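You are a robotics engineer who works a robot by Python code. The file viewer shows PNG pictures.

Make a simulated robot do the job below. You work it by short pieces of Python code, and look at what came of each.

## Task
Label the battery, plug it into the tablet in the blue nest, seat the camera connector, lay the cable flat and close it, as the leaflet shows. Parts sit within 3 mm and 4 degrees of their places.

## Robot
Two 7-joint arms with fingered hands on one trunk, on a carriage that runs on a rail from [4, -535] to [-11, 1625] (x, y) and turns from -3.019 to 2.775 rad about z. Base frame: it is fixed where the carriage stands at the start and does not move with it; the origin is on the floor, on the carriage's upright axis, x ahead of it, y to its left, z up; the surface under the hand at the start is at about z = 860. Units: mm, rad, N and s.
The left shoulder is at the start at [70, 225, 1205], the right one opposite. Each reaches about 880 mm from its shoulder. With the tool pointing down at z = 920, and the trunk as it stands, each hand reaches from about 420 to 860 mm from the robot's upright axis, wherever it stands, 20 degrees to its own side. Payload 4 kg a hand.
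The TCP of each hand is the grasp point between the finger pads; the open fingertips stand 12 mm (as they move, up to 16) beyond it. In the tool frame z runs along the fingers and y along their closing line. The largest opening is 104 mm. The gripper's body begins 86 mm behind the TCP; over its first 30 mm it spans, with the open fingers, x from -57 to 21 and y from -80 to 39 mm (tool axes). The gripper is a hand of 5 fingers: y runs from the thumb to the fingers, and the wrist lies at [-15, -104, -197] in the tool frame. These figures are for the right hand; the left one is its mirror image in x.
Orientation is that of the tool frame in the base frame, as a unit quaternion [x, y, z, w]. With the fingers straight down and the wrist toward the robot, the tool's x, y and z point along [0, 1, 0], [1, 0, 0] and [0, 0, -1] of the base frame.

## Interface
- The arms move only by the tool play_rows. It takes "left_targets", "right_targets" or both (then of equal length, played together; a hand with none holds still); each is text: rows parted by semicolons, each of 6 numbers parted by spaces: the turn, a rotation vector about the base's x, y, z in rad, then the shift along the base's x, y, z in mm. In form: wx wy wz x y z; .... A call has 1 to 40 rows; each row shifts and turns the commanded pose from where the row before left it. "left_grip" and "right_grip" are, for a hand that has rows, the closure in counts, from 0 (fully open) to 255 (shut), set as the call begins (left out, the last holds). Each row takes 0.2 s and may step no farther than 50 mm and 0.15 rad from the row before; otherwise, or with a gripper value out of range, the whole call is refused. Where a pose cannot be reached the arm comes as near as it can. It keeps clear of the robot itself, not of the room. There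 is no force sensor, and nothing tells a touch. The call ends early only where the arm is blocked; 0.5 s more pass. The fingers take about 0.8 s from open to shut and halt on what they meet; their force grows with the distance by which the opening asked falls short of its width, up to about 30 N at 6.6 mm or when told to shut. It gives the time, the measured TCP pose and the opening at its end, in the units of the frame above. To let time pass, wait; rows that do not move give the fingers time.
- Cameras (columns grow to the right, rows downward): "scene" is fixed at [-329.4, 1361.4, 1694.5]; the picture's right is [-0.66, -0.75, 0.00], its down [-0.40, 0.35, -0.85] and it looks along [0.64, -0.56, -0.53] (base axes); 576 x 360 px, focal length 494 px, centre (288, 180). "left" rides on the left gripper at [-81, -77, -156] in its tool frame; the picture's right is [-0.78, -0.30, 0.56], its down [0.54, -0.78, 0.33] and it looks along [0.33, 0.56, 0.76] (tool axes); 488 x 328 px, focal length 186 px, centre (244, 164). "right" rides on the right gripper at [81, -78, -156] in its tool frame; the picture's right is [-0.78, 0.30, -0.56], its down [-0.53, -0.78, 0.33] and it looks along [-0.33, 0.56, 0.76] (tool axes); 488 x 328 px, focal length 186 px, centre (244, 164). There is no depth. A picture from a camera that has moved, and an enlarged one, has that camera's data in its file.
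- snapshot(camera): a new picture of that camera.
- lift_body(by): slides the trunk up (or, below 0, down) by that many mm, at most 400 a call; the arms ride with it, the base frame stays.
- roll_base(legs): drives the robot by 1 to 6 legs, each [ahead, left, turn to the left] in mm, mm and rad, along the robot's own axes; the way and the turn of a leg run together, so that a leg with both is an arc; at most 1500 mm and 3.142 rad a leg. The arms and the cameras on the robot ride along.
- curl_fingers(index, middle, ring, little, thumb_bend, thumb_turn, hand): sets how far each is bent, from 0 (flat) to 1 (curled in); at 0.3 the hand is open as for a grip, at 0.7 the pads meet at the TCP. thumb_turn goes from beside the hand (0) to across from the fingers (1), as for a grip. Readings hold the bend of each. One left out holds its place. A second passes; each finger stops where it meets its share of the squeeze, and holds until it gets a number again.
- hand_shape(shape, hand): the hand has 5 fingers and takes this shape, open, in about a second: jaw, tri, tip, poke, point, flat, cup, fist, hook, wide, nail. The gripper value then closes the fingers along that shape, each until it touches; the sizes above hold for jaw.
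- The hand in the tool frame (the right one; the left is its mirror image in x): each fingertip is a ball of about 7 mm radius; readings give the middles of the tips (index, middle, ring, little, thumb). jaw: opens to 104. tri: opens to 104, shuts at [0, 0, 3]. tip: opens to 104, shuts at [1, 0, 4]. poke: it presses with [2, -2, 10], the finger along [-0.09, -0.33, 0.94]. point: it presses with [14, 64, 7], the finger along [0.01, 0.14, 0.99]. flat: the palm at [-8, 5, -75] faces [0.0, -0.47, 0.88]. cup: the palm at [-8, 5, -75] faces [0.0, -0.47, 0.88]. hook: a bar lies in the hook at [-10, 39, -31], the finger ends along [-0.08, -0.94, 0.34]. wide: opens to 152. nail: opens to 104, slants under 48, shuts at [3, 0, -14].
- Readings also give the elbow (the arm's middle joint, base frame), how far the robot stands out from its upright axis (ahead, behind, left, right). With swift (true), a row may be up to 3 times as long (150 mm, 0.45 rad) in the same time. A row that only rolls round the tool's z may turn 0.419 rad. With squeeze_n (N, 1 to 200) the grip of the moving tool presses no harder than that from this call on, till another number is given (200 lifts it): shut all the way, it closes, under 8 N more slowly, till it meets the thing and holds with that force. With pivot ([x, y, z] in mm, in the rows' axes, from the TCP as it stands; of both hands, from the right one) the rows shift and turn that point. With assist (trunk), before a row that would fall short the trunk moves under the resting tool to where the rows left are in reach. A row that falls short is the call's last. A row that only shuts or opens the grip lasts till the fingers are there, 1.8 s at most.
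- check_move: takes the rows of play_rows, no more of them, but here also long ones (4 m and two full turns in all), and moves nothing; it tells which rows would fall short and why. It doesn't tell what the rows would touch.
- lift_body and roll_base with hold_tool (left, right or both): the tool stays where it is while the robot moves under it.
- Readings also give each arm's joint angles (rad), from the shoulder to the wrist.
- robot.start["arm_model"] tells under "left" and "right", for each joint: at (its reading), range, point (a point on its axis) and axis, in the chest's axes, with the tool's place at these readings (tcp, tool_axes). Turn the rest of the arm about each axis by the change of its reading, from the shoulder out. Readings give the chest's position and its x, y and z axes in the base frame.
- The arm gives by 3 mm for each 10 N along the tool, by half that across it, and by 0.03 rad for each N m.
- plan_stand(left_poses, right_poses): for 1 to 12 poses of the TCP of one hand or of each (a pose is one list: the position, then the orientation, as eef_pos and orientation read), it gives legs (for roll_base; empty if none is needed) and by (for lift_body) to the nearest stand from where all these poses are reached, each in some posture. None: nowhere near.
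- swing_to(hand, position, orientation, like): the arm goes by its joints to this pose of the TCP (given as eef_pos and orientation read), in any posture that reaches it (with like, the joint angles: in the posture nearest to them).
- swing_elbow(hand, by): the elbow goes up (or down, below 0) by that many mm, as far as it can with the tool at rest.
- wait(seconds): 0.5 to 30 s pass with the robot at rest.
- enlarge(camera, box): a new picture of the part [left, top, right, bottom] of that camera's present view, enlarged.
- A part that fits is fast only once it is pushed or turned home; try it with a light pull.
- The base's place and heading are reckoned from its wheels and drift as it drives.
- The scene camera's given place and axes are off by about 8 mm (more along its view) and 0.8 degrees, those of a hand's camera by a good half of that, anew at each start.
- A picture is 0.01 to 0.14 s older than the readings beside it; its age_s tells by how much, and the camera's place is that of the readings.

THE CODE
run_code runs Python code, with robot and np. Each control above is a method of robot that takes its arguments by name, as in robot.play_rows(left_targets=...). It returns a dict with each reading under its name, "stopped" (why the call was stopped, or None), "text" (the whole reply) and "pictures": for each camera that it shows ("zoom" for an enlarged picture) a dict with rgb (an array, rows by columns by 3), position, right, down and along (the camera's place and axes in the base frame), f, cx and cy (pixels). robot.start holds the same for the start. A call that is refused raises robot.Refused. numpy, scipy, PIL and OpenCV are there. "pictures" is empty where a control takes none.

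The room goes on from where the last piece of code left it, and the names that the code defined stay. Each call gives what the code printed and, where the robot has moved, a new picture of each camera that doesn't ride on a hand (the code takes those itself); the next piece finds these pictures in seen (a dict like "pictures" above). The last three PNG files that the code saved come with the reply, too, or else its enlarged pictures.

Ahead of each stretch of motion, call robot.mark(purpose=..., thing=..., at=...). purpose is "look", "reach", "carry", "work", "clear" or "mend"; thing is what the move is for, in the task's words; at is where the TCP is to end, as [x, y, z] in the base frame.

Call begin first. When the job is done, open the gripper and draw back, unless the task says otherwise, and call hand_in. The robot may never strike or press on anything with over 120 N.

Request:
begin()

```text
The code runs in /workdir/runs/start0.
time_s: 0.0
left_eef_pos: [308.4, 465.1, 1100.4]
left_orientation: [0.707, 0.707, 0.001, -0.001]
left_finger_gap: 103.7
left_shape: jaw
left_bend: [0.3, 0.3, 0.3, 0.3, 0.3, 0.97]
left_fingertips: [[-5.4, 57.8, 2.8], [10.5, 59.1, 4.5], [27.7, 60.3, 0.3], [42.8, 56.3, -18.7], [-0.5, -58.9, 1.8]]
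left_joint angles: [-0.735, 1.035, 1.435, 2.314, 1.518, -1.658, 0.209]
left_elbow: [-33.6, 526.2, 1087.2]
right_eef_pos: [616.3, 28.1, 1093.4]
right_orientation: [0.707, 0.708, -0.001, 0.001]
right_finger_gap: 103.6
right_shape: jaw
right_bend: [0.3, 0.3, 0.3, 0.3, 0.3, 0.97]
right_fingertips: [[6.4, 57.8, 3.0], [-11.3, 60.2, 3.4], [-28.4, 58.9, -0.3], [-43.4, 56.8, -18.7], [-0.4, -59.3, 1.8]]
right_joint angles: [1.819, 0.236, -1.644, 1.503, -1.951, 1.388, -1.824]
right_elbow: [394.4, -282.8, 1285.2]
trunk travel left (down, up): [-700.0, 240.0]
robot x, y, heading: [-0.7, -5.2, -0.002]
stands out: [693.0, 228.0, 1846.0, 756.0]
chest position: [-0.7, 0.5, 1205.5]
chest axes: [[1.0, 0.0, 0.0], [0.0, 1.0, 0.0], [0.0, 0.0, 1.0]]
at 0 s; pictures: scene
```

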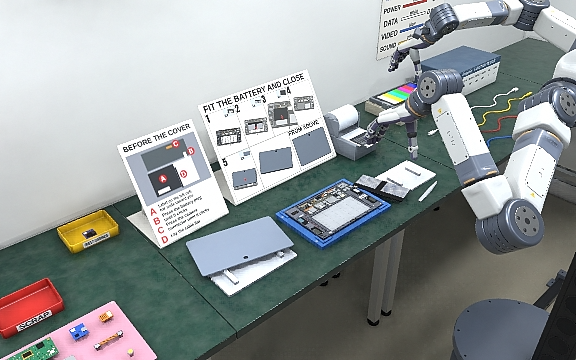

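```python
from PIL import Image
import json
def save(p,name,scale=1):
    im=Image.fromarray(np.asarray(p['rgb']).astype('uint8'))
    if scale!=1: im=im.resize((int(im.width*scale),int(im.height*scale)),Image.LANCZOS)
    im.save(name)
print({k:(v if k!='pictures' else None) for k,v in robot.start.items()})
r=robot.enlarge(camera='scene',box=[195,65,345,205]); save(r['pictures']['zoom'],'a.png',1.5)
print(r['text'], r['pictures']['zoom']['rgb'].shape)
r=robot.enlarge(camera='scene',box=[110,115,240,250]); save(r['pictures']['zoom'],'b.png',1.5)
r=robot.enlarge(camera='scene',box=[270,140,445,260]); save(r['pictures']['zoom'],'c.png',1.5)
```

```text
{'stopped': None, 'text': 'time_s: 0.0\nleft_eef_pos: [308.4, 465.1, 1100.4]\nleft_orientation: [0.707, 0.707, 0.001, -0.001]\nleft_finger_gap: 103.7\nleft_shape: jaw\nleft_bend: [0.3, 0.3, 0.3, 0.3, 0.3, 0.97]\nleft_fingertips: [[-5.4, 57.8, 2.8], [10.5, 59.1, 4.5], [27.7, 60.3, 0.3], [42.8, 56.3, -18.7], [-0.5, -58.9, 1.8]]\nleft_joint angles: [-0.735, 1.035, 1.435, 2.314, 1.518, -1.658, 0.209]\nleft_elbow: [-33.6, 526.2, 1087.2]\nright_eef_pos: [616.3, 28.1, 1093.4]\nright_orientation: [0.707, 0.708, -0.001, 0.001]\nright_finger_gap: 103.6\nright_shape: jaw\nright_bend: [0.3, 0.3, 0.3, 0.3, 0.3, 0.97]\nright_fingertips: [[6.4, 57.8, 3.0], [-11.3, 60.2, 3.4], [-28.4, 58.9, -0.3], [-43.4, 56.8, -18.7], [-0.4, -59.3, 1.8]]\nright_joint angles: [1.819, 0.236, -1.644, 1.503, -1.951, 1.388, -1.824]\nright_elbow: [394.4, -282.8, 1285.2]\ntrunk travel left (down, up): [-700.0, 240.0]\nrobot x, y, heading: [-0.7, -5.2, -0.002]\nstands out: [693.0, 228.0, 1846.0, 756.0]\nchest position: [-0.7, 0.5, 1205.5]\nchest axes: [[1.0, 0.0, 0.0], [0.0, 1.0, 0.0], [0.0, 0.0, 1.0]]', 'time_s': 0.0, 'left_eef_pos': [308.4, 465.1, 1100.4], 'left_orientation':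 [0.707, 0.707, 0.001, -0.001], 'left_finger_gap': 103.7, 'left_shape': 'jaw', 'left_bend': [0.3, 0.3, 0.3, 0.3, 0.3, 0.97], 'left_fingertips': [[-5.4, 57.8, 2.8], [10.5, 59.1, 4.5], [27.7, 60.3, 0.3], [42.8, 56.3, -18.7], [-0.5, -58.9, 1.8]], 'left_joint angles': [-0.735, 1.035, 1.435, 2.314, 1.518, -1.658, 0.209], 'left_elbow': [-33.6, 526.2, 1087.2], 'right_eef_pos': [616.3, 28.1, 1093.4], 'right_orientation': [0.707, 0.708, -0.001, 0.001], 'right_finger_gap': 103.6, 'right_shape': 'jaw', 'right_bend': [0.3, 0.3, 0.3, 0.3, 0.3, 0.97], 'right_fingertips': [[6.4, 57.8, 3.0], [-11.3, 60.2, 3.4], [-28.4, 58.9, -0.3], [-43.4, 56.8, -18.7], [-0.4, -59.3, 1.8]], 'right_joint angles': [1.819, 0.236, -1.644, 1.503, -1.951, 1.388, -1.824], 'right_elbow': [394.4, -282.8, 1285.2], 'trunk travel left (down, up)': [-700.0, 240.0], 'robot x, y, heading': [-0.7, -5.2, -0.002], 'stands out': [693.0, 228.0, 1846.0, 756.0], 'chest position': [-0.7, 0.5, 1205.5], 'chest axes': [[1.0, 0.0, 0.0], [0.0, 1.0, 0.0], [0.0, 0.0, 1.0]], 'pictures': None, 'arm_model': {'left': {'at': [-0.73409, 1.03463, 1.43414, 2.315, 1.51809, -1.65719, 0.20961], 'range': [[-1.15192, 2.96706], [-0.40143, 2.56563], [-2.56563, 2.56563], [0.03491, 2.51327], [-2.86234, 2.86234], [-2.00713, 2.00713], [-3.00197, 3.00197]], 'point': [[70.0, 155.0, 0.0], [70.0, 225.0, 0.0], [35.1, 312.7, -38.7], [-33.0, 527.4, -118.1], [45.4, 525.4, -49.3], [203.4, 479.7, 93.2], [236.5, 479.7, 49.3]], 'axis': [[0.0, -1.0, 0.0], [0.7424, 0.0, -0.67], [0.3422, -0.8597, 0.3793], [0.6571, -0.0696, -0.7506], [-0.7259, 0.21, -0.6549], [-0.1683, -0.9775, -0.1269], [-0.6017, -0.0002, 0.7987]], 'slides': [False, False, False, False, False, False, False], 'tcp': [307.8, 464.8, -104.1], 'tool_axes': [[0.0021, 1.0, 0.0017], [1.0, -0.0021, -0.0002],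 [-0.0002, 0.0017, -1.0]]}, 'right': {'at': [1.81846, 0.23597, -1.64323, 1.50343, -1.95163, 1.38754, -1.82439], 'range': [[-1.15192, 2.96706], [-0.40143, 2.56563], [-2.56563, 2.56563], [0.03491, 2.51327], [-2.86234, 2.86234], [-2.00713, 2.00713], [-3.00197, 3.00197]], 'point': [[70.0, -155.0, 0.0], [70.0, -225.0, 0.0], [166.1, -248.8, 24.3], [395.3, -285.1, 80.8], [445.2, -193.6, 85.9], [512.0, 13.5, 86.5], [545.1, 13.5, 42.6]], 'axis': [[0.0, -1.0, 0.0], [0.2452, 0.0, -0.9695], [0.9426, -0.2338, 0.2384], [-0.2281, 0.0704, 0.9711], [0.3067, 0.9518, 0.003], [-0.7731, 0.2509, -0.5826], [0.6019, 0.0001, -0.7986]], 'slides': [False, False, False, False, False, False, False], 'tcp': [616.4, 28.5, -110.7], 'tool_axes': [[-0.0001, 1.0, 0.0], [1.0, 0.0001, 0.0001], [0.0001, 0.0, -1.0]]}}}
2.57 times; it has an f, cx and cy of its own (360, 576, 3)
at 0 s; pictures: a.png, b.png, c.png
```

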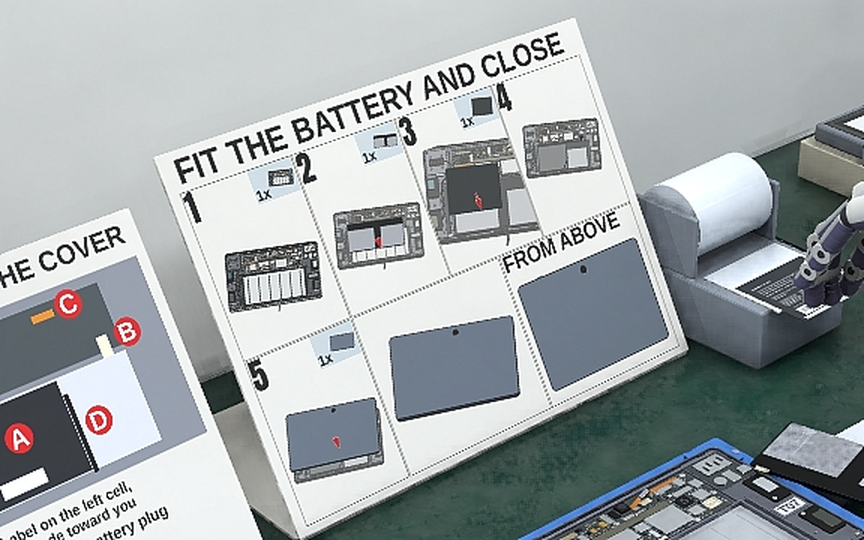

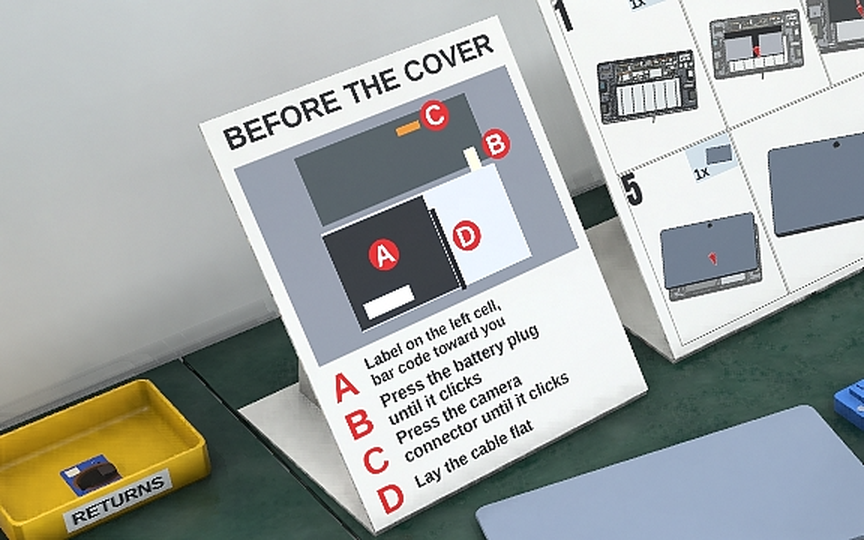

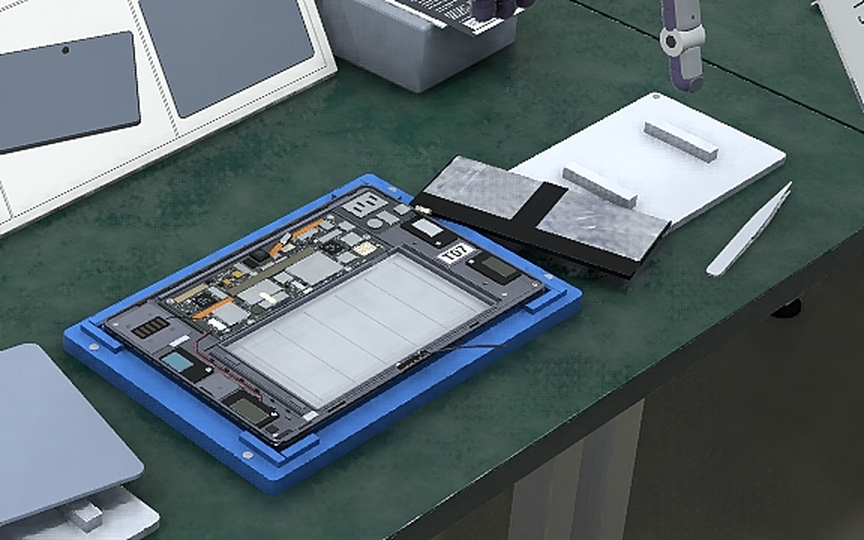

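```python
def Z(cam,box,name,scale=2):
    r=robot.enlarge(camera=cam,box=box); p=r['pictures']['zoom']; save(p,name,scale); return p
z1=Z('scene',[345,155,441,215],'a.png')
z2=Z('scene',[275,178,391,250],'b.png')
z3=Z('scene',[310,100,406,160],'c.png')
print({k:v for k,v in z1.items() if k!='rgb'})
print({k:v for k,v in robot.start['pictures']['scene'].items() if k!='rgb'})
```

```text
{'position': array([-329.4, 1361.4, 1694.5]), 'right': array([-0.6592, -0.7519,  0.    ]), 'down': array([-0.3994,  0.3502, -0.8473]), 'along': array([ 0.6371, -0.5585, -0.5312]), 'f': 2967.3, 'cx': -342.0, 'cy': 150.0, 'age_s': 0.027}
{'position': array([-329.4, 1361.4, 1694.5]), 'right': array([-0.6592, -0.7519,  0.    ]), 'down': array([-0.3994,  0.3502, -0.8473]), 'along': array([ 0.6371, -0.5585, -0.5312]), 'f': 494.5, 'cx': 288.0, 'cy': 180.0, 'age_s': 0.027}
at 0 s; pictures: a.png, b.png, c.png
```

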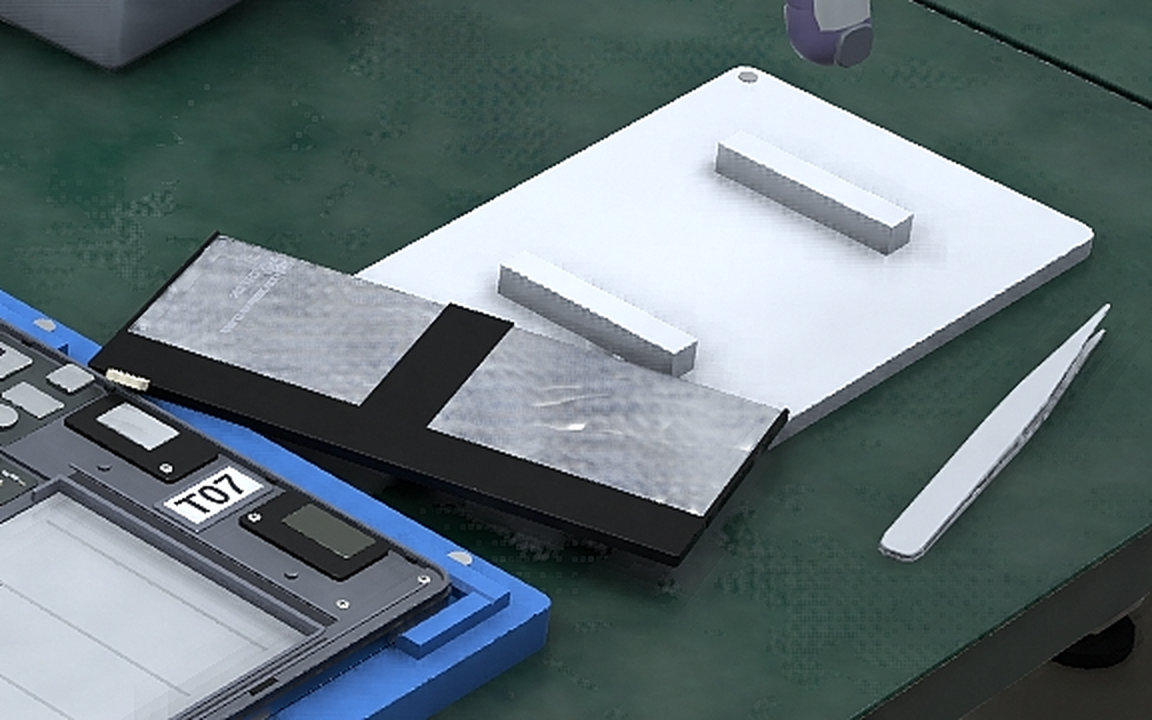

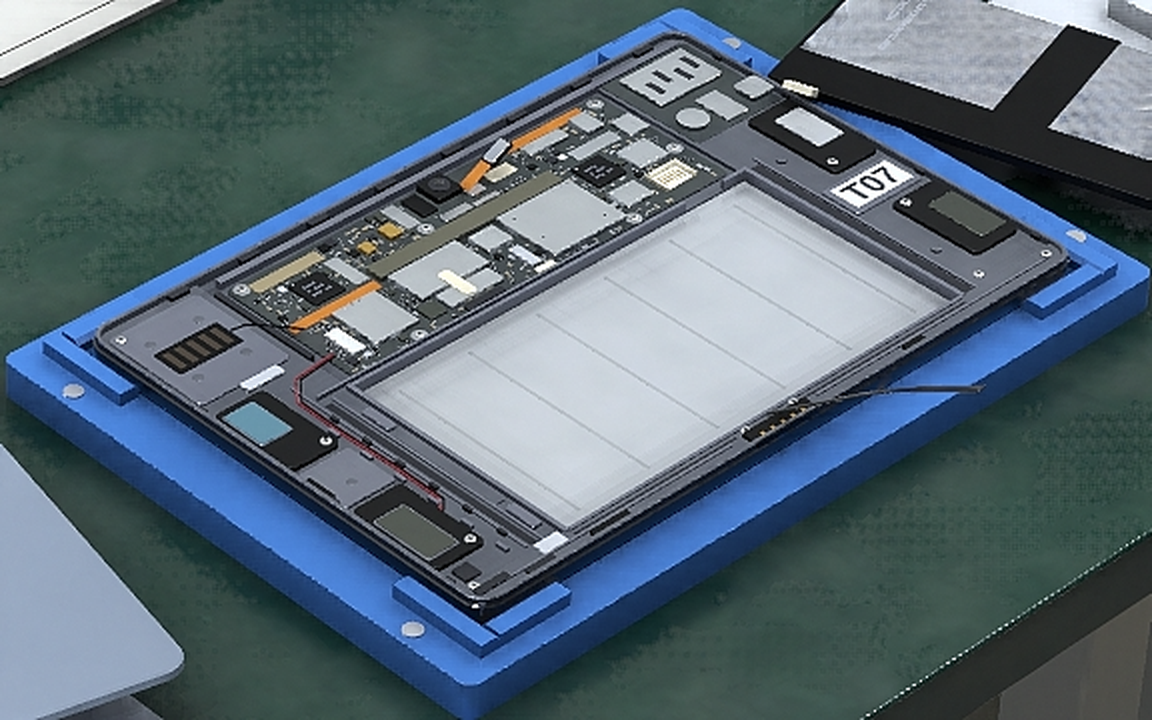

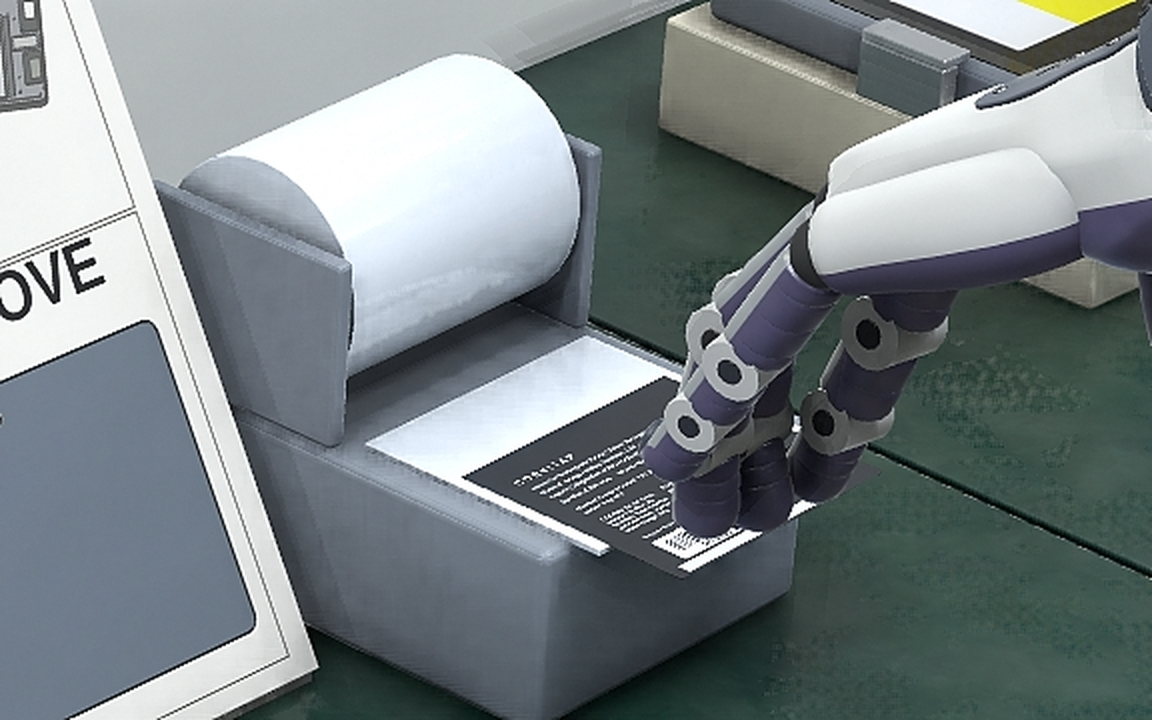

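```python
z4=Z('scene',[205,105,285,155],'a.png')
z5=Z('scene',[250,85,330,135],'b.png')
z6=Z('scene',[180,215,310,300],'c.png')
```

```text
at 0 s; pictures: a.png, b.png, c.png
```

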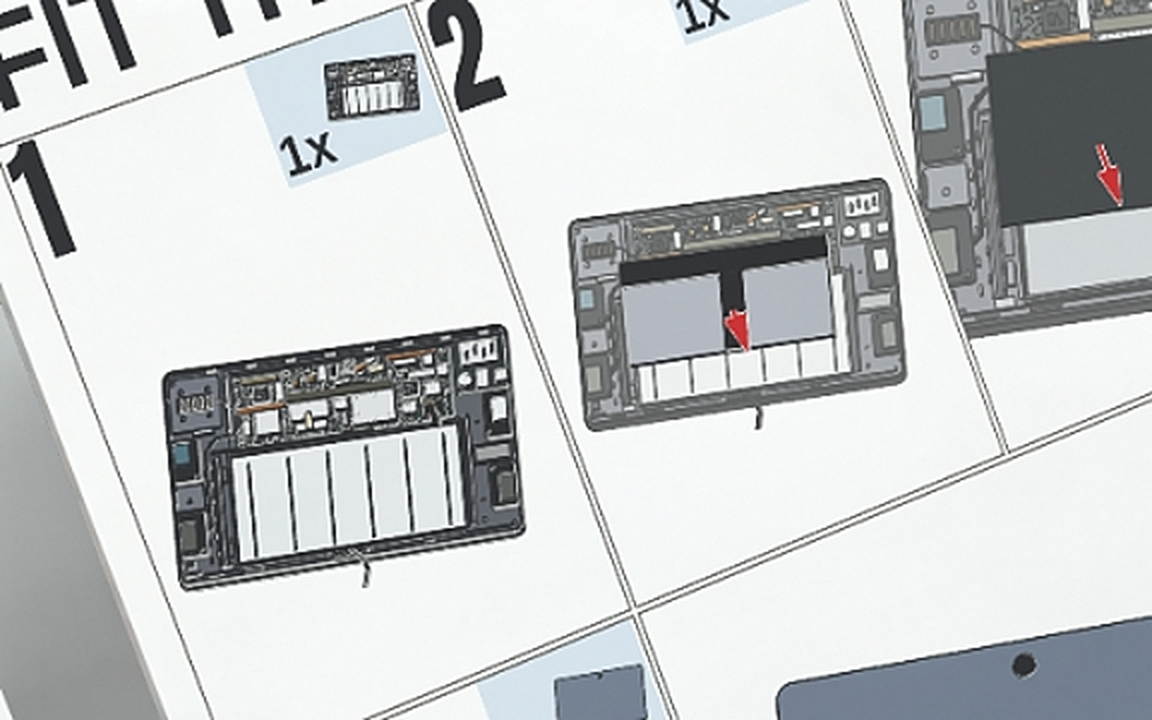

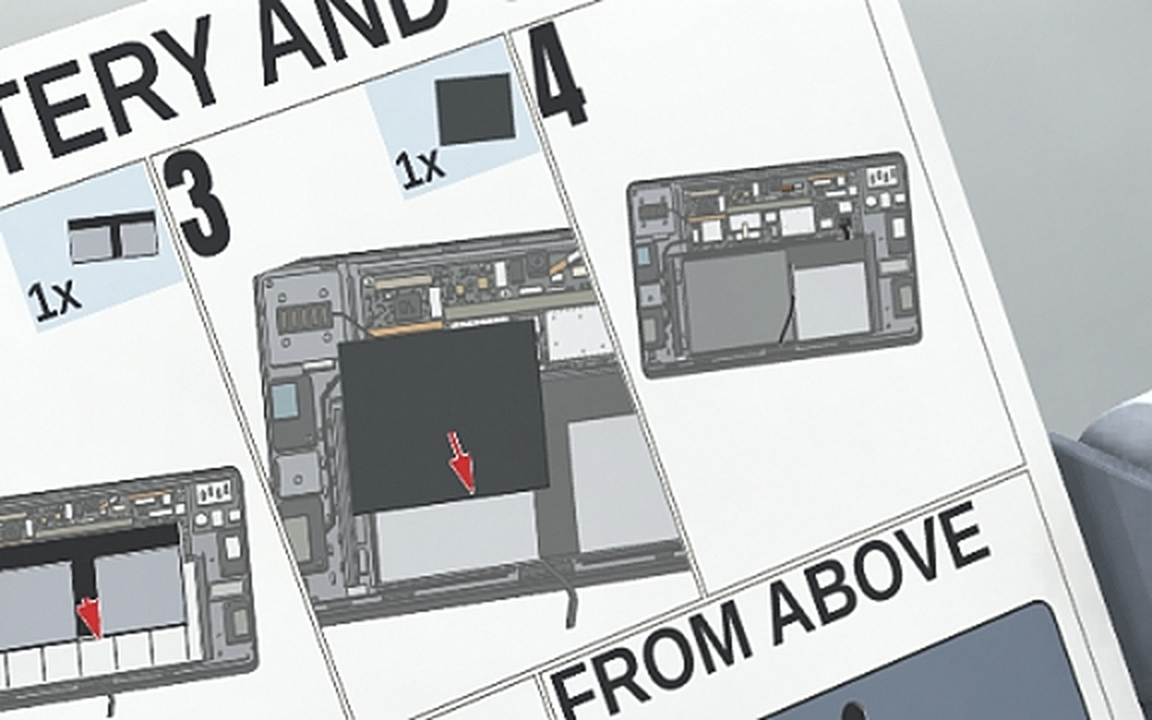

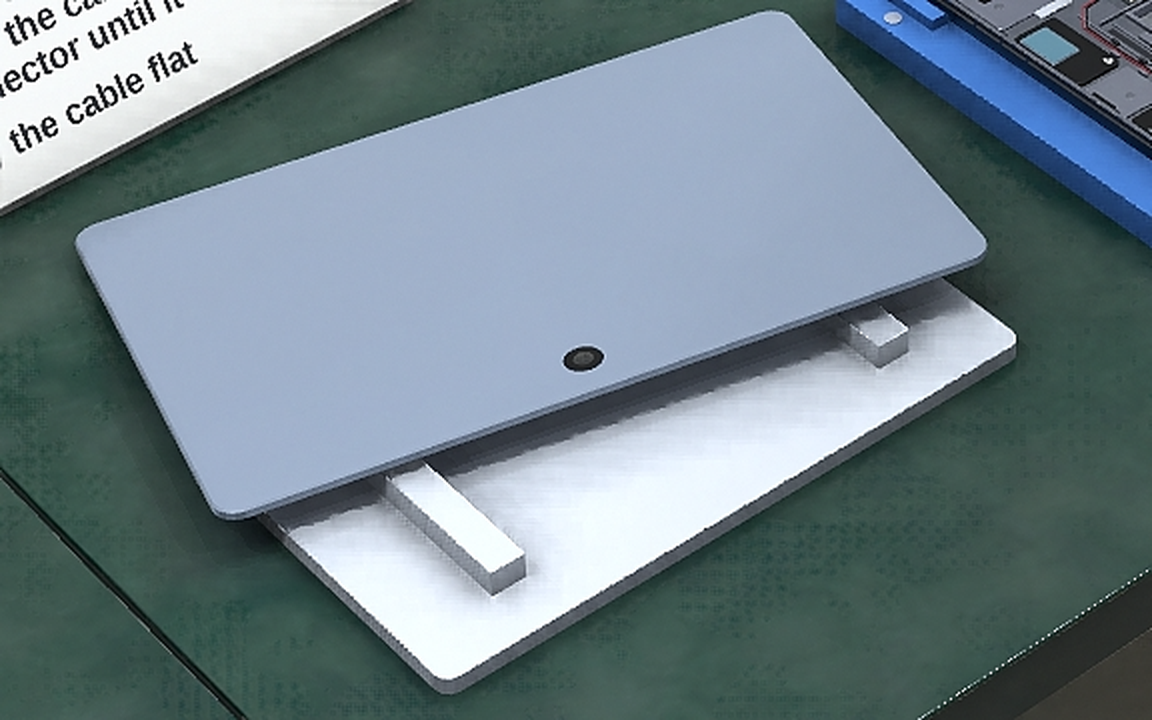

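```python
pl=robot.snapshot(camera='left')['pictures']['left']; save(pl,'a.png',2)
pr=robot.snapshot(camera='right')['pictures']['right']; save(pr,'b.png',2)
print({k:v for k,v in pl.items() if k!='rgb'})
print({k:v for k,v in pr.items() if k!='rgb'})
```

```text
{'position': array([ 228.3,  383.7, 1256.5]), 'right': array([-0.299 , -0.7739, -0.5583]), 'down': array([-0.7749,  0.5383, -0.3314]), 'along': array([ 0.557 ,  0.3335, -0.7607]), 'f': 186.4, 'cx': 244.0, 'cy': 164.0, 'age_s': 0.045}
{'position': array([ 540.2,  109.9, 1249.5]), 'right': array([ 0.2958, -0.776 ,  0.5571]), 'down': array([-0.7765, -0.5349, -0.333 ]), 'along': array([ 0.5564, -0.334 , -0.7608]), 'f': 186.4, 'cx': 244.0, 'cy': 164.0, 'age_s': 0.045}
at 0 s; pictures: a.png, b.png
```

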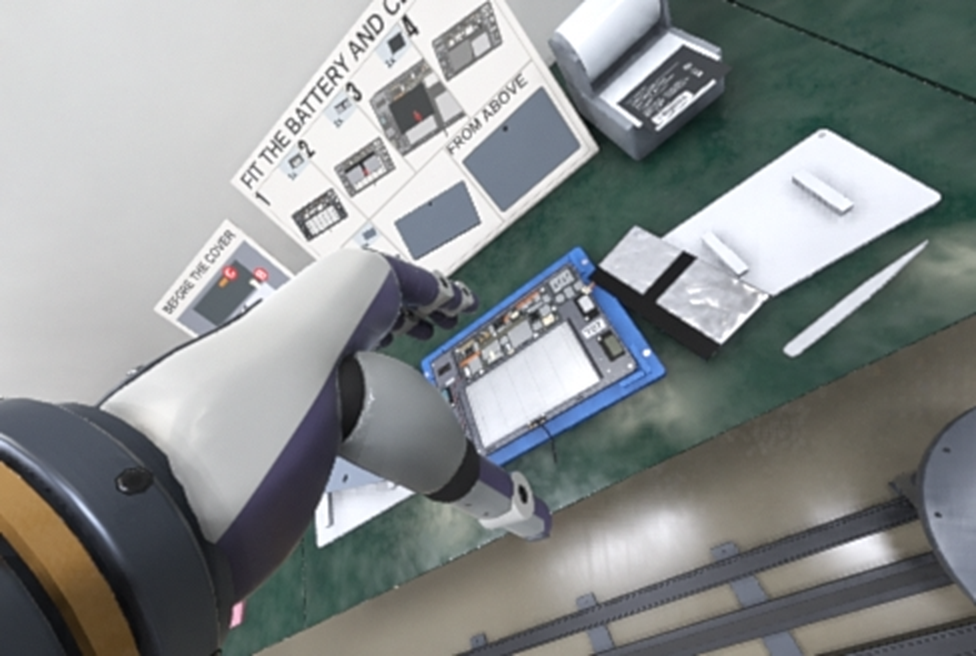

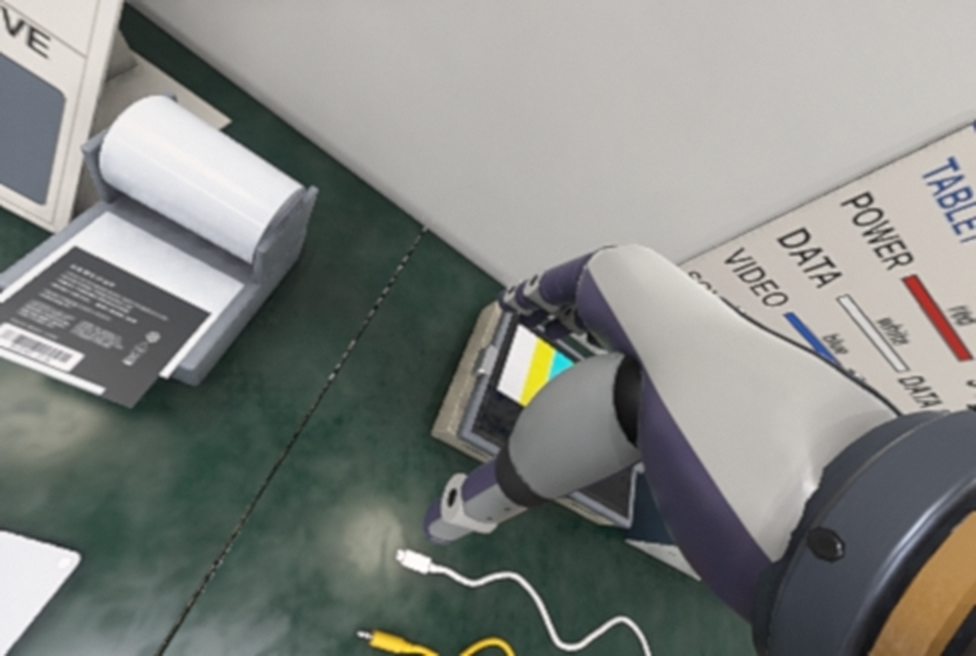

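```python
l1=Z('left',[285,95,405,185],'a.png')
l2=Z('left',[205,115,345,235],'b.png')
l3=Z('left',[280,5,390,85],'c.png')
```

```text
at 0 s; pictures: a.png, b.png, c.png
```

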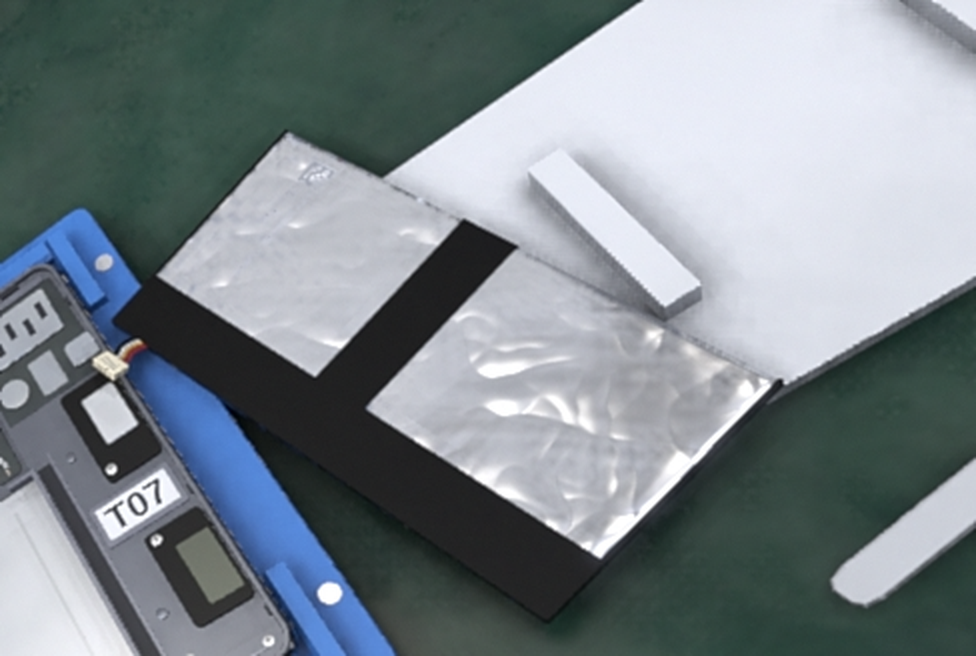

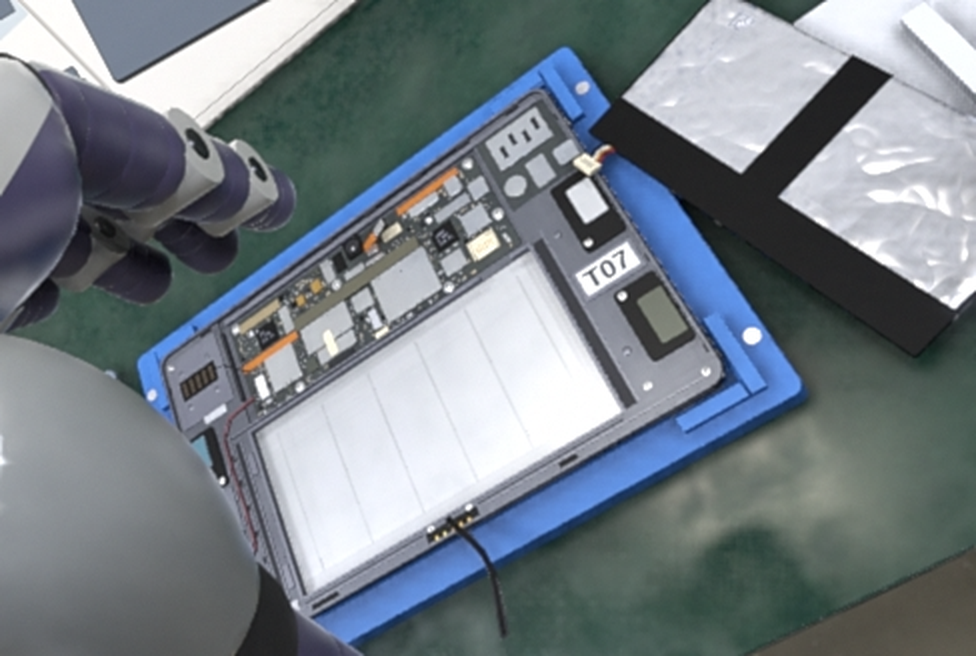

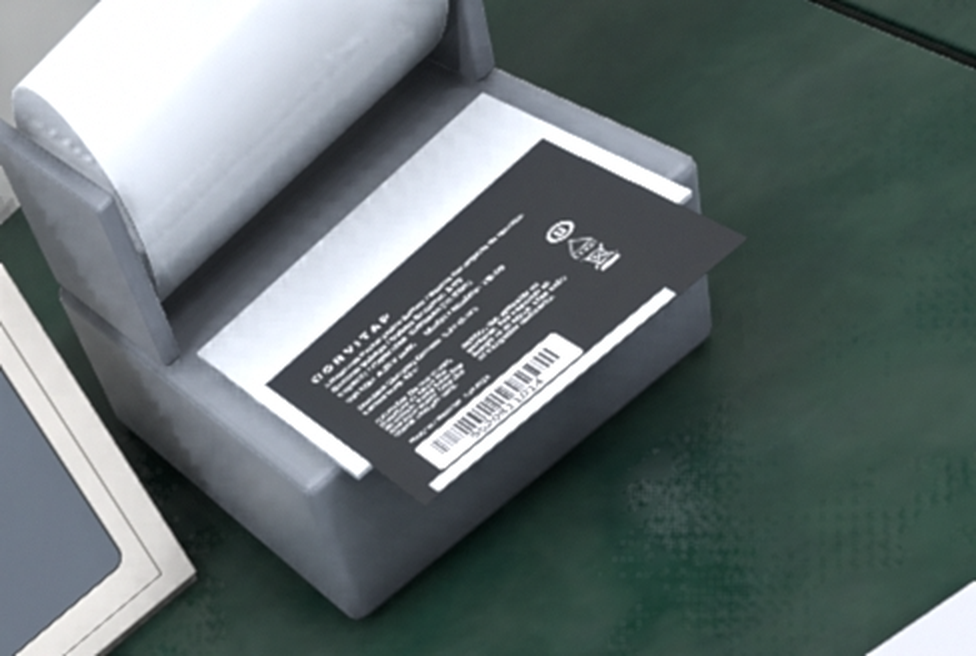

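```python
np.set_printoptions(precision=1,suppress=True,linewidth=150)
def ray(p,u,v,s=2):
    u=u/s; v=v/s
    d=np.array(p['along'])+np.array(p['right'])*(u-p['cx'])/p['f']+np.array(p['down'])*(v-p['cy'])/p['f']
    return np.array(p['position'],float),d/np.linalg.norm(d)
def tri(*rs):
    A=np.zeros((3,3));b=np.zeros(3)
    for o,d in rs:
        M=np.eye(3)-np.outer(d,d);A+=M;b+=M@o
    x=np.linalg.solve(A,b)
    return x,[round(float(np.linalg.norm((np.eye(3)-np.outer(d,d))@(x-o))),1) for o,d in rs]
def onz(p,u,v,z,s=2):
    o,d=ray(p,u,v,s); return o+d*(z-o[2])/d[2]
def proj(p,X,s=2):
    q=np.array(X,float)-np.array(p['position']); w=q@np.array(p['along'])
    return np.array([(p['cx']+p['f']*(q@np.array(p['right']))/w)*s,(p['cy']+p['f']*(q@np.array(p['down']))/w)*s])
for n,a,b in [('bat TL',(218,233),(286,130)),('bat TR',(789,410),(782,381)),('bat BR',(680,558),(550,620)),('bat BL',(88,365),(113,320)),('plug',(125,379),(110,365)),('bar',(522,252),(562,148)),('bar2',(697,342),(702,288)),('screw',(459,557),(329,593)),('screw2',(44,325),(104,263)),('tweez',(897,550),(850,590))]:
    print(n,*tri(ray(z1,*a),ray(l1,*b)))
for n,a,b in [('bay far right',(742,182),(529,250)),('bay near right',(952,298),(622,410)),('bay near left',(570,527),(307,591)),('bay far left',(365,395),(256,433)),('sock',(675,174),(482,244)),('camconn',(497,151),(382,228)),('cam',(437,184),(354,246)),('cable tip',(983,389),(504,636)),('cable base',(790,408),(452,522)),('screw nr',(1046,254),(706,372)),('screw fl',(121,340),(172,368)),('nest screw fl',(73,391),(152,396))]:
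    print(n,*tri(ray(z2,*a),ray(l2,*b)))
for n,a,b in [('lab far left',(462,478),(267,385)),('lab near left',(683,578),(427,505)),('lab far right',(667,376),(544,139)),('box bottom',(540,722),(358,618))]:
    print(n,*tri(ray(z3,*a),ray(l3,*b)))
for n,a,b in [('lab far left',(267,385),(77,246)),('lab far right',(544,139),(211,314)),('lab near right',(747,237),(131,408))]:
    print(n,*tri(ray(l3,*a),ray(pr,*b)))
```

```text
bat TL [488.6 337.  904.2] [1.6, 1.6]
bat TR [349.3 290.  901. ] [2.3, 2.3]
bat BR [327.5 359.3 899.4] [1.4, 1.4]
bat BL [468.7 406.8 903. ] [2.1, 2.1]
plug [451.  413.9 910.6] [2.0, 2.0]
bar [429.4 290.9 908.5] [0.2, 0.2]
bar2 [376.6 290.3 907.3] [1.2, 1.2]
screw [360.8 397.8 899.3] [0.1, 0.1]
screw2 [489.4 400.1 901.7] [2.4, 2.4]
tweez [304.8 305.8 889.5] [2.9, 2.9]
bay far right [438.2 451.4 900.7] [1.7, 1.7]
bay near right [361.1 449.4 900.4] [1.1, 1.1]
bay near left [361.9 599.7 896.1] [1.6, 1.6]
bay far left [438.3 601.  896.5] [2.2, 2.2]
sock [450.8 466.6 903.9] [1.6, 1.6]
camconn [485.8 502.7 908.2] [3.6, 3.6]
cam [491.5 520.7 901.6] [3.8, 3.8]
cable tip [301.9 511.5 932.6] [0.2, 0.2]
cable base [353.9 525.1 903.7] [0.6, 0.6]
screw nr [356.  416.8 903.8] [0.1, 0.1]
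screw fl [497.  636.6 897.9] [4.3, 4.3]
nest screw fl [493.9 656.8 892.1] [4.2, 4.2]
lab far left [605.4 279.8 954.2] [5.0, 5.0]
lab near left [530.1 277.5 955.6] [3.2, 3.2]
lab far right [600.2 204.1 961.9] [4.8, 4.8]
box bottom [563.  290.9 903.5] [3.0, 3.0]
lab far left [640.5 270.2 920.4] [1.5, 1.5]
lab far right [642.3 183.  922.5] [1.1, 1.1]
lab near right [564.8 179.3 922.8] [1.3, 1.3]
at 0 s; pictures: none, as the robot has not moved
```

```python
from scipy.spatial.transform import Rotation as Rot
from PIL import ImageDraw
import cv2
S=robot.start
def tips(r,h):
    R=Rot.from_quat(r[h+'_orientation']).as_matrix(); return np.array(r[h+'_fingertips'])@R.T+np.array(r[h+'_eef_pos'])
def overlay(p,pts,name,s=2,rad=7):
    im=Image.fromarray(np.asarray(p['rgb']).astype('uint8')); im=im.resize((int(im.width*s),int(im.height*s)),Image.LANCZOS)
    d=ImageDraw.Draw(im)
    for i,X in enumerate(pts):
        u,v=proj(p,X,s); w=(np.array(X)-p['position'])@p['along']; rr=rad*p['f']/w*s
        d.ellipse([u-rr,v-rr,u+rr,v+rr],outline=(255,0,0)); d.text((u,v),str(i),fill=(255,255,0))
        print(i,round(u,1),round(v,1),round(rr,1))
    im.save(name)
zl=robot.enlarge(camera='scene',box=[345,105,441,165])['pictures']['zoom']; overlay(zl,tips(S,'left'),'a.png')
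zr=robot.enlarge(camera='scene',box=[360,35,456,95])['pictures']['zoom']; overlay(zr,tips(S,'right'),'b.png')
zll=robot.enlarge(camera='left',box=[150,120,360,280])['pictures']['zoom']; overlay(zll,tips(S,'left'),'c.png')
```

```text
0 346.4 487.6 32.9
1 291.8 515.7 33.1
2 235.1 521.5 33.4
3 208.9 470.1 33.9
4 780.3 698.1 35.0
0 308.6 506.6 24.4
1 341.2 491.2 24.3
2 383.7 466.2 24.2
3 429.3 394.9 24.2
4 660.0 610.2 25.5
0 404.0 134.9 24.0
1 366.1 163.2 23.2
2 314.7 186.1 22.9
3 235.3 203.2 24.1
4 535.2 562.6 33.7
at 0 s; pictures: a.png, b.png, c.png
```

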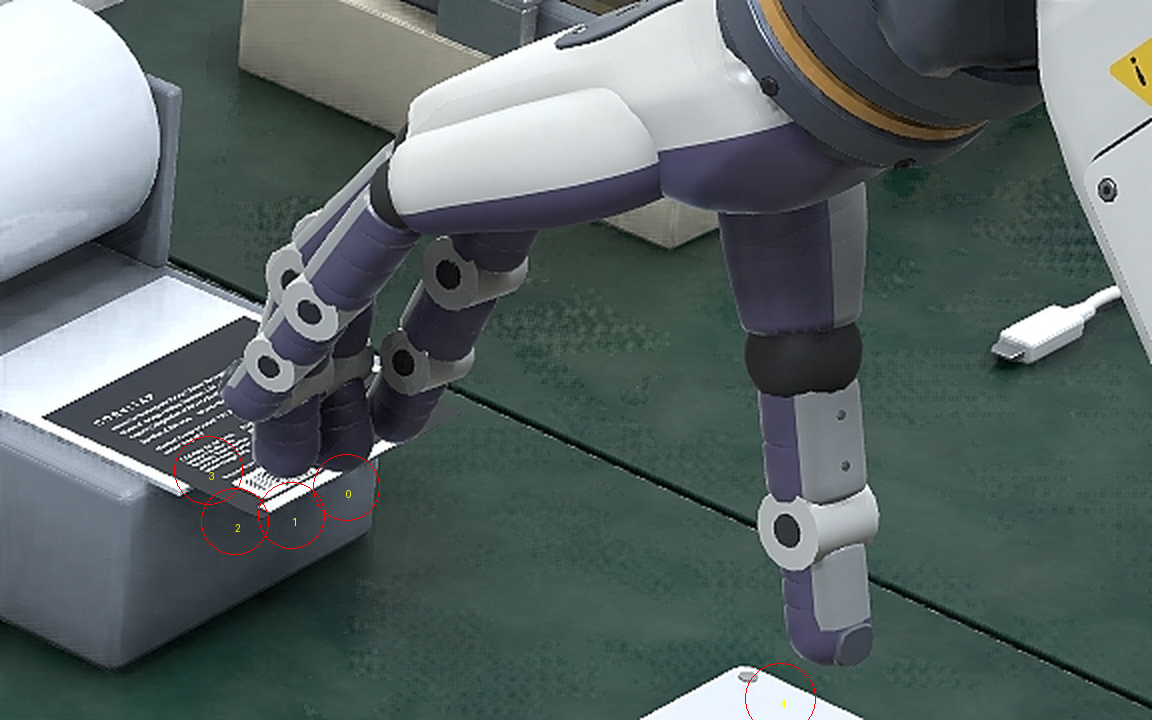

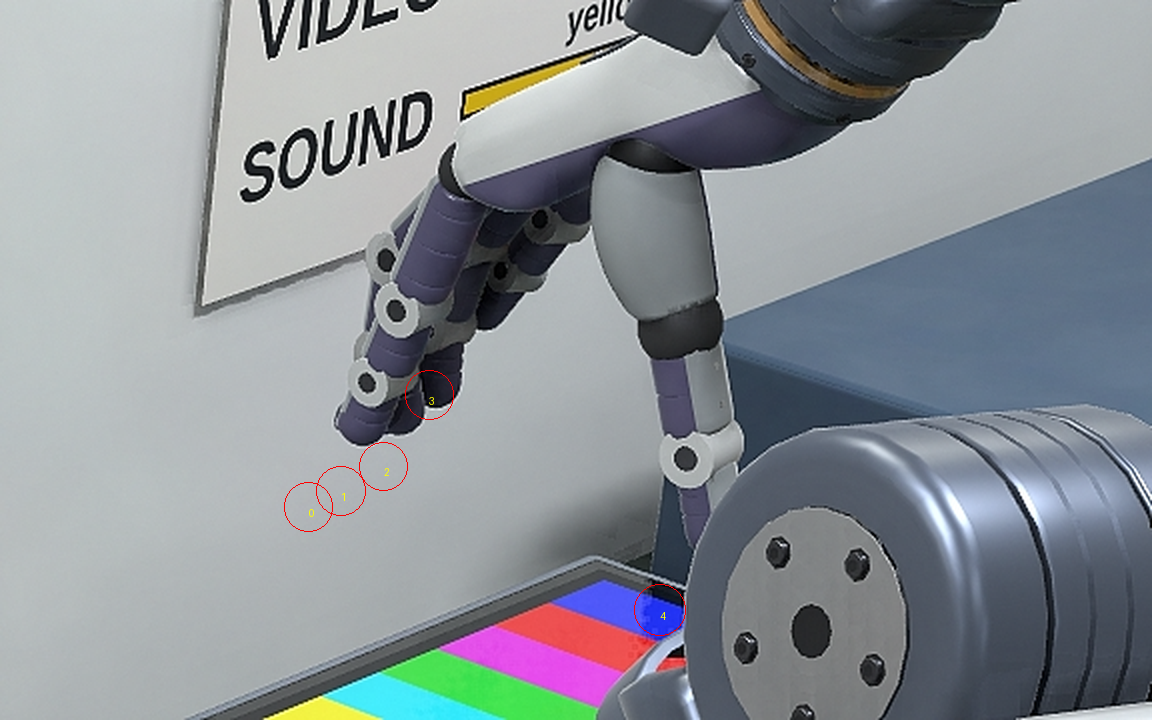

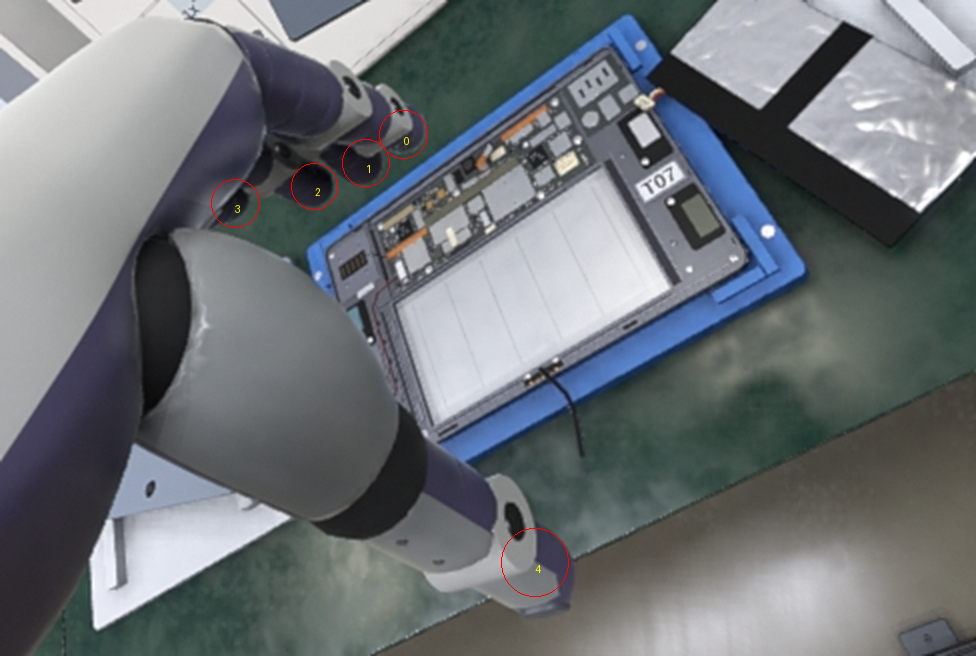

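```python
from scipy.optimize import least_squares
OBS=[]  # (pic, cam, name, u, v, scale, sigma px at that scale)
KNOWN={}
CAL={c:np.zeros(6) for c in ['scene','left','right']}
def corr(p,cam,cal=None):
    c=(CAL if cal is None else cal)[cam]
    R=np.array([p['right'],p['down'],p['along']],float).T
    U,_,Vt=np.linalg.svd(R); R=U@Vt
    R2=R@Rot.from_rotvec(c[:3]).as_matrix()
    q=dict(p); q['right'],q['down'],q['along']=R2.T; q['position']=np.array(p['position'],float)+R@c[3:]
    return q
def ob(p,cam,name,uv,sig=2.5,s=2): OBS.append((p,cam,name,uv[0],uv[1],s,sig))
for n,a,b in [('bat TL',(218,233),(286,130)),('bat TR',(789,410),(782,381)),('bat BR',(680,558),(550,620)),('bat BL',(88,365),(113,320)),('plug0',(125,379),(110,365)),('bar',(522,252),(562,148)),('bar2',(697,342),(702,288)),('nscrew nr',(459,557),(329,593)),('nscrew fr',(44,325),(104,263)),('bat T1',(451,303),(464,219)),('bat T2',(514,322),(518,246)),('bat T3',(361,405),(318,377)),('bat T4',(428,427),(365,409))]:
    ob(z1,'scene',n,a); ob(l1,'left',n,b)
for n,a,b in [('bay fr',(742,182),(529,250)),('bay nr',(952,298),(622,410)),('bay nl',(570,527),(307,591)),('bay fl',(365,395),(256,433)),('sock',(675,174),(482,244)),('camconn0',(497,151),(382,228)),('cam',(437,184),(354,246)),('cable tip0',(983,389),(504,636)),('cable base',(790,408),(452,522)),('screw nr',(1046,254),(706,372)),('screw fl',(121,340),(172,368)),('nscrew fl',(73,391),(152,396)),('nscrew nr',(1076,236),(752,336)),('nscrew fr',(732,43),(583,88))]:
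    ob(z2,'scene',n,a); ob(l2,'left',n,b)
for n,a,b in [('lab fl',(462,478),(267,385)),('lab nl',(683,578),(427,505)),('lab fr',(667,376),(544,139)),('liner fl',(367,443),(197,354)),('liner fr',(587,336),(484,93)),('liner nl',(606,551),(362,475))]:
    ob(z3,'scene',n,a); ob(l3,'left',n,b)
ob(l3,'left','lab nr',(747,237))
for n,b in [('lab fl',(77,246)),('lab fr',(211,314)),('lab nr',(131,408)),('liner fl',(108,210)),('liner fr',(243,286))]: ob(pr,'right',n,b,1.5)
ob(z1,'scene','wscrew',(747,76)); ob(pr,'right','wscrew',(65,562),1.5); ob(pl,'left','wscrew',(823,135),1.5)
tl=tips(S,'left');tr=tips(S,'right')
for i,uv in enumerate([(402,408),(343,438),(286,444),(253,392),(822,630)]): KNOWN['L%d'%i]=(tl[i],0.8); ob(zl,'scene','L%d'%i,uv,4)
for i,uv in enumerate([(362,420),(398,411),(437,383)]): KNOWN['R%d'%i]=(tr[i],0.8); ob(zr,'scene','R%d'%i,uv,4)
for i,uv in enumerate([(402,134),(361,155),(311,186)]): ob(zll,'left','L%d'%i,uv,4)
PTS={}
def solve(extra=None,verbose=True):
    global CAL,PTS
    names=sorted(set(o[2] for o in OBS))
    names=[n for n in names if n in KNOWN or len(set(tuple(np.round(o[0]['position'],0)) for o in OBS if o[2]==n))>1]
    idx={n:i for i,n in enumerate(names)}
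    X0=[KNOWN[n][0] if n in KNOWN else tri(*[ray(corr(o[0],o[1]),o[3],o[4],o[5]) for o in OBS if o[2]==n])[0] for n in names]
    cams=['scene','left','right']
    x0=np.concatenate([CAL[c] for c in cams]+X0)
    O=[o for o in OBS if o[2] in idx]
    pics={}
    for o in O: pics.setdefault(id(o[0]),[]).append(o)
    def f(x,rep=False):
        cal={c:x[6*i:6*i+6] for i,c in enumerate(cams)}; X=x[18:].reshape(-1,3); res=[]
        for os in pics.values():
            q=corr(os[0][0],os[0][1],cal)
            for o in os:
                e=proj(q,X[idx[o[2]]],o[5])-[o[3],o[4]]
                if rep and np.linalg.norm(e)>2*o[6]: print('  out',o[1],o[2],e)
                res+=list(e/o[6])
        res+=list(cal['scene'][:3]/0.01)+list(cal['scene'][3:]/[6,6,10])
        for c in cams[1:]: res+=list(cal[c][:3]/0.006)+list(cal[c][3:]/3)
        for n in names:
            if n in KNOWN: res+=list((X[idx[n]]-KNOWN[n][0])/KNOWN[n][1])
        if extra: res+=list(extra({n:X[idx[n]] for n in names}))
        return np.array(res)
    s=least_squares(f,x0,loss='soft_l1',x_scale='jac',max_nfev=40); f(s.x,verbose)
    CAL={c:s.x[6*i:6*i+6] for i,c in enumerate(cams)}; PTS={n:s.x[18:].reshape(-1,3)[idx[n]] for n in names}
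    if verbose:
        for c in cams: print(c,np.degrees(CAL[c][:3]).round(2).tolist(),CAL[c][3:])
        for n in names: print(n,PTS[n])
def ex(P):
    r=[]
    for grp in (['bay fr','bay nr','bay nl','bay fl'],['nscrew nr','nscrew fr','nscrew fl'],['screw nr','screw fl'],['lab fl','lab fr','liner fl','liner fr']):
        z=np.array([P[g][2] for g in grp]); r+=list((z-z.mean())/0.4)
    return r
solve(ex)
```

```text
scene [-0.87, -0.46, -0.17] [-0.6 -2.1 -5.8]
left [0.02, -0.0, 0.43] [1.2 0.9 1.9]
right [-0.07, -0.23, -0.59] [-2.6  3.8 -0.9]
L0 [ 365.7  459.2 1097.8]
L1 [ 367.6  475.3 1096.1]
L2 [ 368.5  492.7 1100.2]
L3 [ 365.1  508.1 1119.3]
L4 [ 249.7  465.2 1097.9]
R0 [ 674.3   34.6 1090.8]
R1 [ 676.3   16.8 1089.9]
R2 [ 675.4   -0.1 1093.9]
bar [446.3 282.9 873.4]
bar2 [389.5 283.5 874.1]
bat BL [482.6 408.2 874.8]
bat BR [334.8 359.3 872.1]
bat T1 [445.2 312.5 871.1]
bat T2 [429.  307.  870.9]
bat T3 [426.5 369.  873.8]
bat T4 [409.6 364.1 874. ]
bat TL [506.6 333.  871.6]
bat TR [359.8 284.3 869.1]
bay fl [445.4 610.6 876.3]
bay fr [448.4 456.1 876.2]
bay nl [366.8 609.5 876.4]
bay nr [368.5 454.2 876.3]
cable base [359.2 533.  882.7]
cable tip0 [305.5 519.4 913.1]
cam [502.9 527.6 878.5]
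camconn0 [497.3 508.9 884.7]
lab fl [632.7 270.1 920.7]
lab fr [635.7 183.3 921. ]
lab nl [555.4 266.4 920.3]
lab nr [558.9 179.9 921.5]
liner fl [664.1 276.1 920.9]
liner fr [667.9 181.  920.9]
liner nl [578.8 271.2 920.6]
nscrew fl [502.5 667.5 872.8]
nscrew fr [504.5 400.8 872.8]
nscrew nr [369.  399.8 872.8]
plug0 [463.7 415.8 883.3]
screw fl [506.  646.9 878.3]
screw nr [363.7 419.9 878.4]
sock [461.5 471.4 878.9]
wscrew [469.8 158.4 867.5]
at 0 s; pictures: none, as the robot has not moved
```

```python
def ortho(p,cam,z,xr,yr,res=4,name=None,grid=10,pts=None,plane=None):
    q=corr(p,cam)
    xs=np.arange(xr[1],xr[0],-1/res); ys=np.arange(yr[1],yr[0],-1/res)
    Y,X=np.meshgrid(ys,xs); Zz=np.full_like(X,z) if plane is None else plane(X,Y)
    P=np.stack([X,Y,Zz],-1)-q['position']
    w=P@q['along']; u=q['cx']+q['f']*(P@q['right'])/w-0.5; v=q['cy']+q['f']*(P@q['down'])/w-0.5
    im=cv2.remap(np.asarray(p['rgb']).astype('uint8'),u.astype('float32'),v.astype('float32'),cv2.INTER_CUBIC)
    if name:
        I=Image.fromarray(im); d=ImageDraw.Draw(I)
        if grid:
            for x in range(int(np.ceil(xr[0]/grid))*grid,int(xr[1])+1,grid):
                r=(xr[1]-x)*res; d.line([0,r,8,r],fill=(255,255,0)); d.text((10,r-5),str(x),fill=(255,255,0))
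                for y in range(int(np.ceil(yr[0]/grid))*grid,int(yr[1])+1,grid):
                    c=(yr[1]-y)*res; d.point([c,r],fill=(255,0,0)); d.point([c+1,r],fill=(255,0,0))
            for y in range(int(np.ceil(yr[0]/grid))*grid,int(yr[1])+1,grid):
                c=(yr[1]-y)*res; d.line([c,0,c,8],fill=(255,255,0)); d.text((c-8,10),str(y),fill=(255,255,0))
        if pts is not None:
            for X_ in pts:
                c=(yr[1]-X_[1])*res; r=(xr[1]-X_[0])*res; d.ellipse([c-3,r-3,c+3,r+3],outline=(255,0,255))
        I.save(name)
    return im
ortho(l2,'left',878,(330,540),(380,690),4,'a.png');
ortho(z2,'scene',878,(330,540),(380,690),4,'b.png');
ortho(z6,'scene',877,(330,600),(680,1020),3.5,'c.png',20);
```

```text
at 0 s; pictures: a.png, b.png, c.png
```

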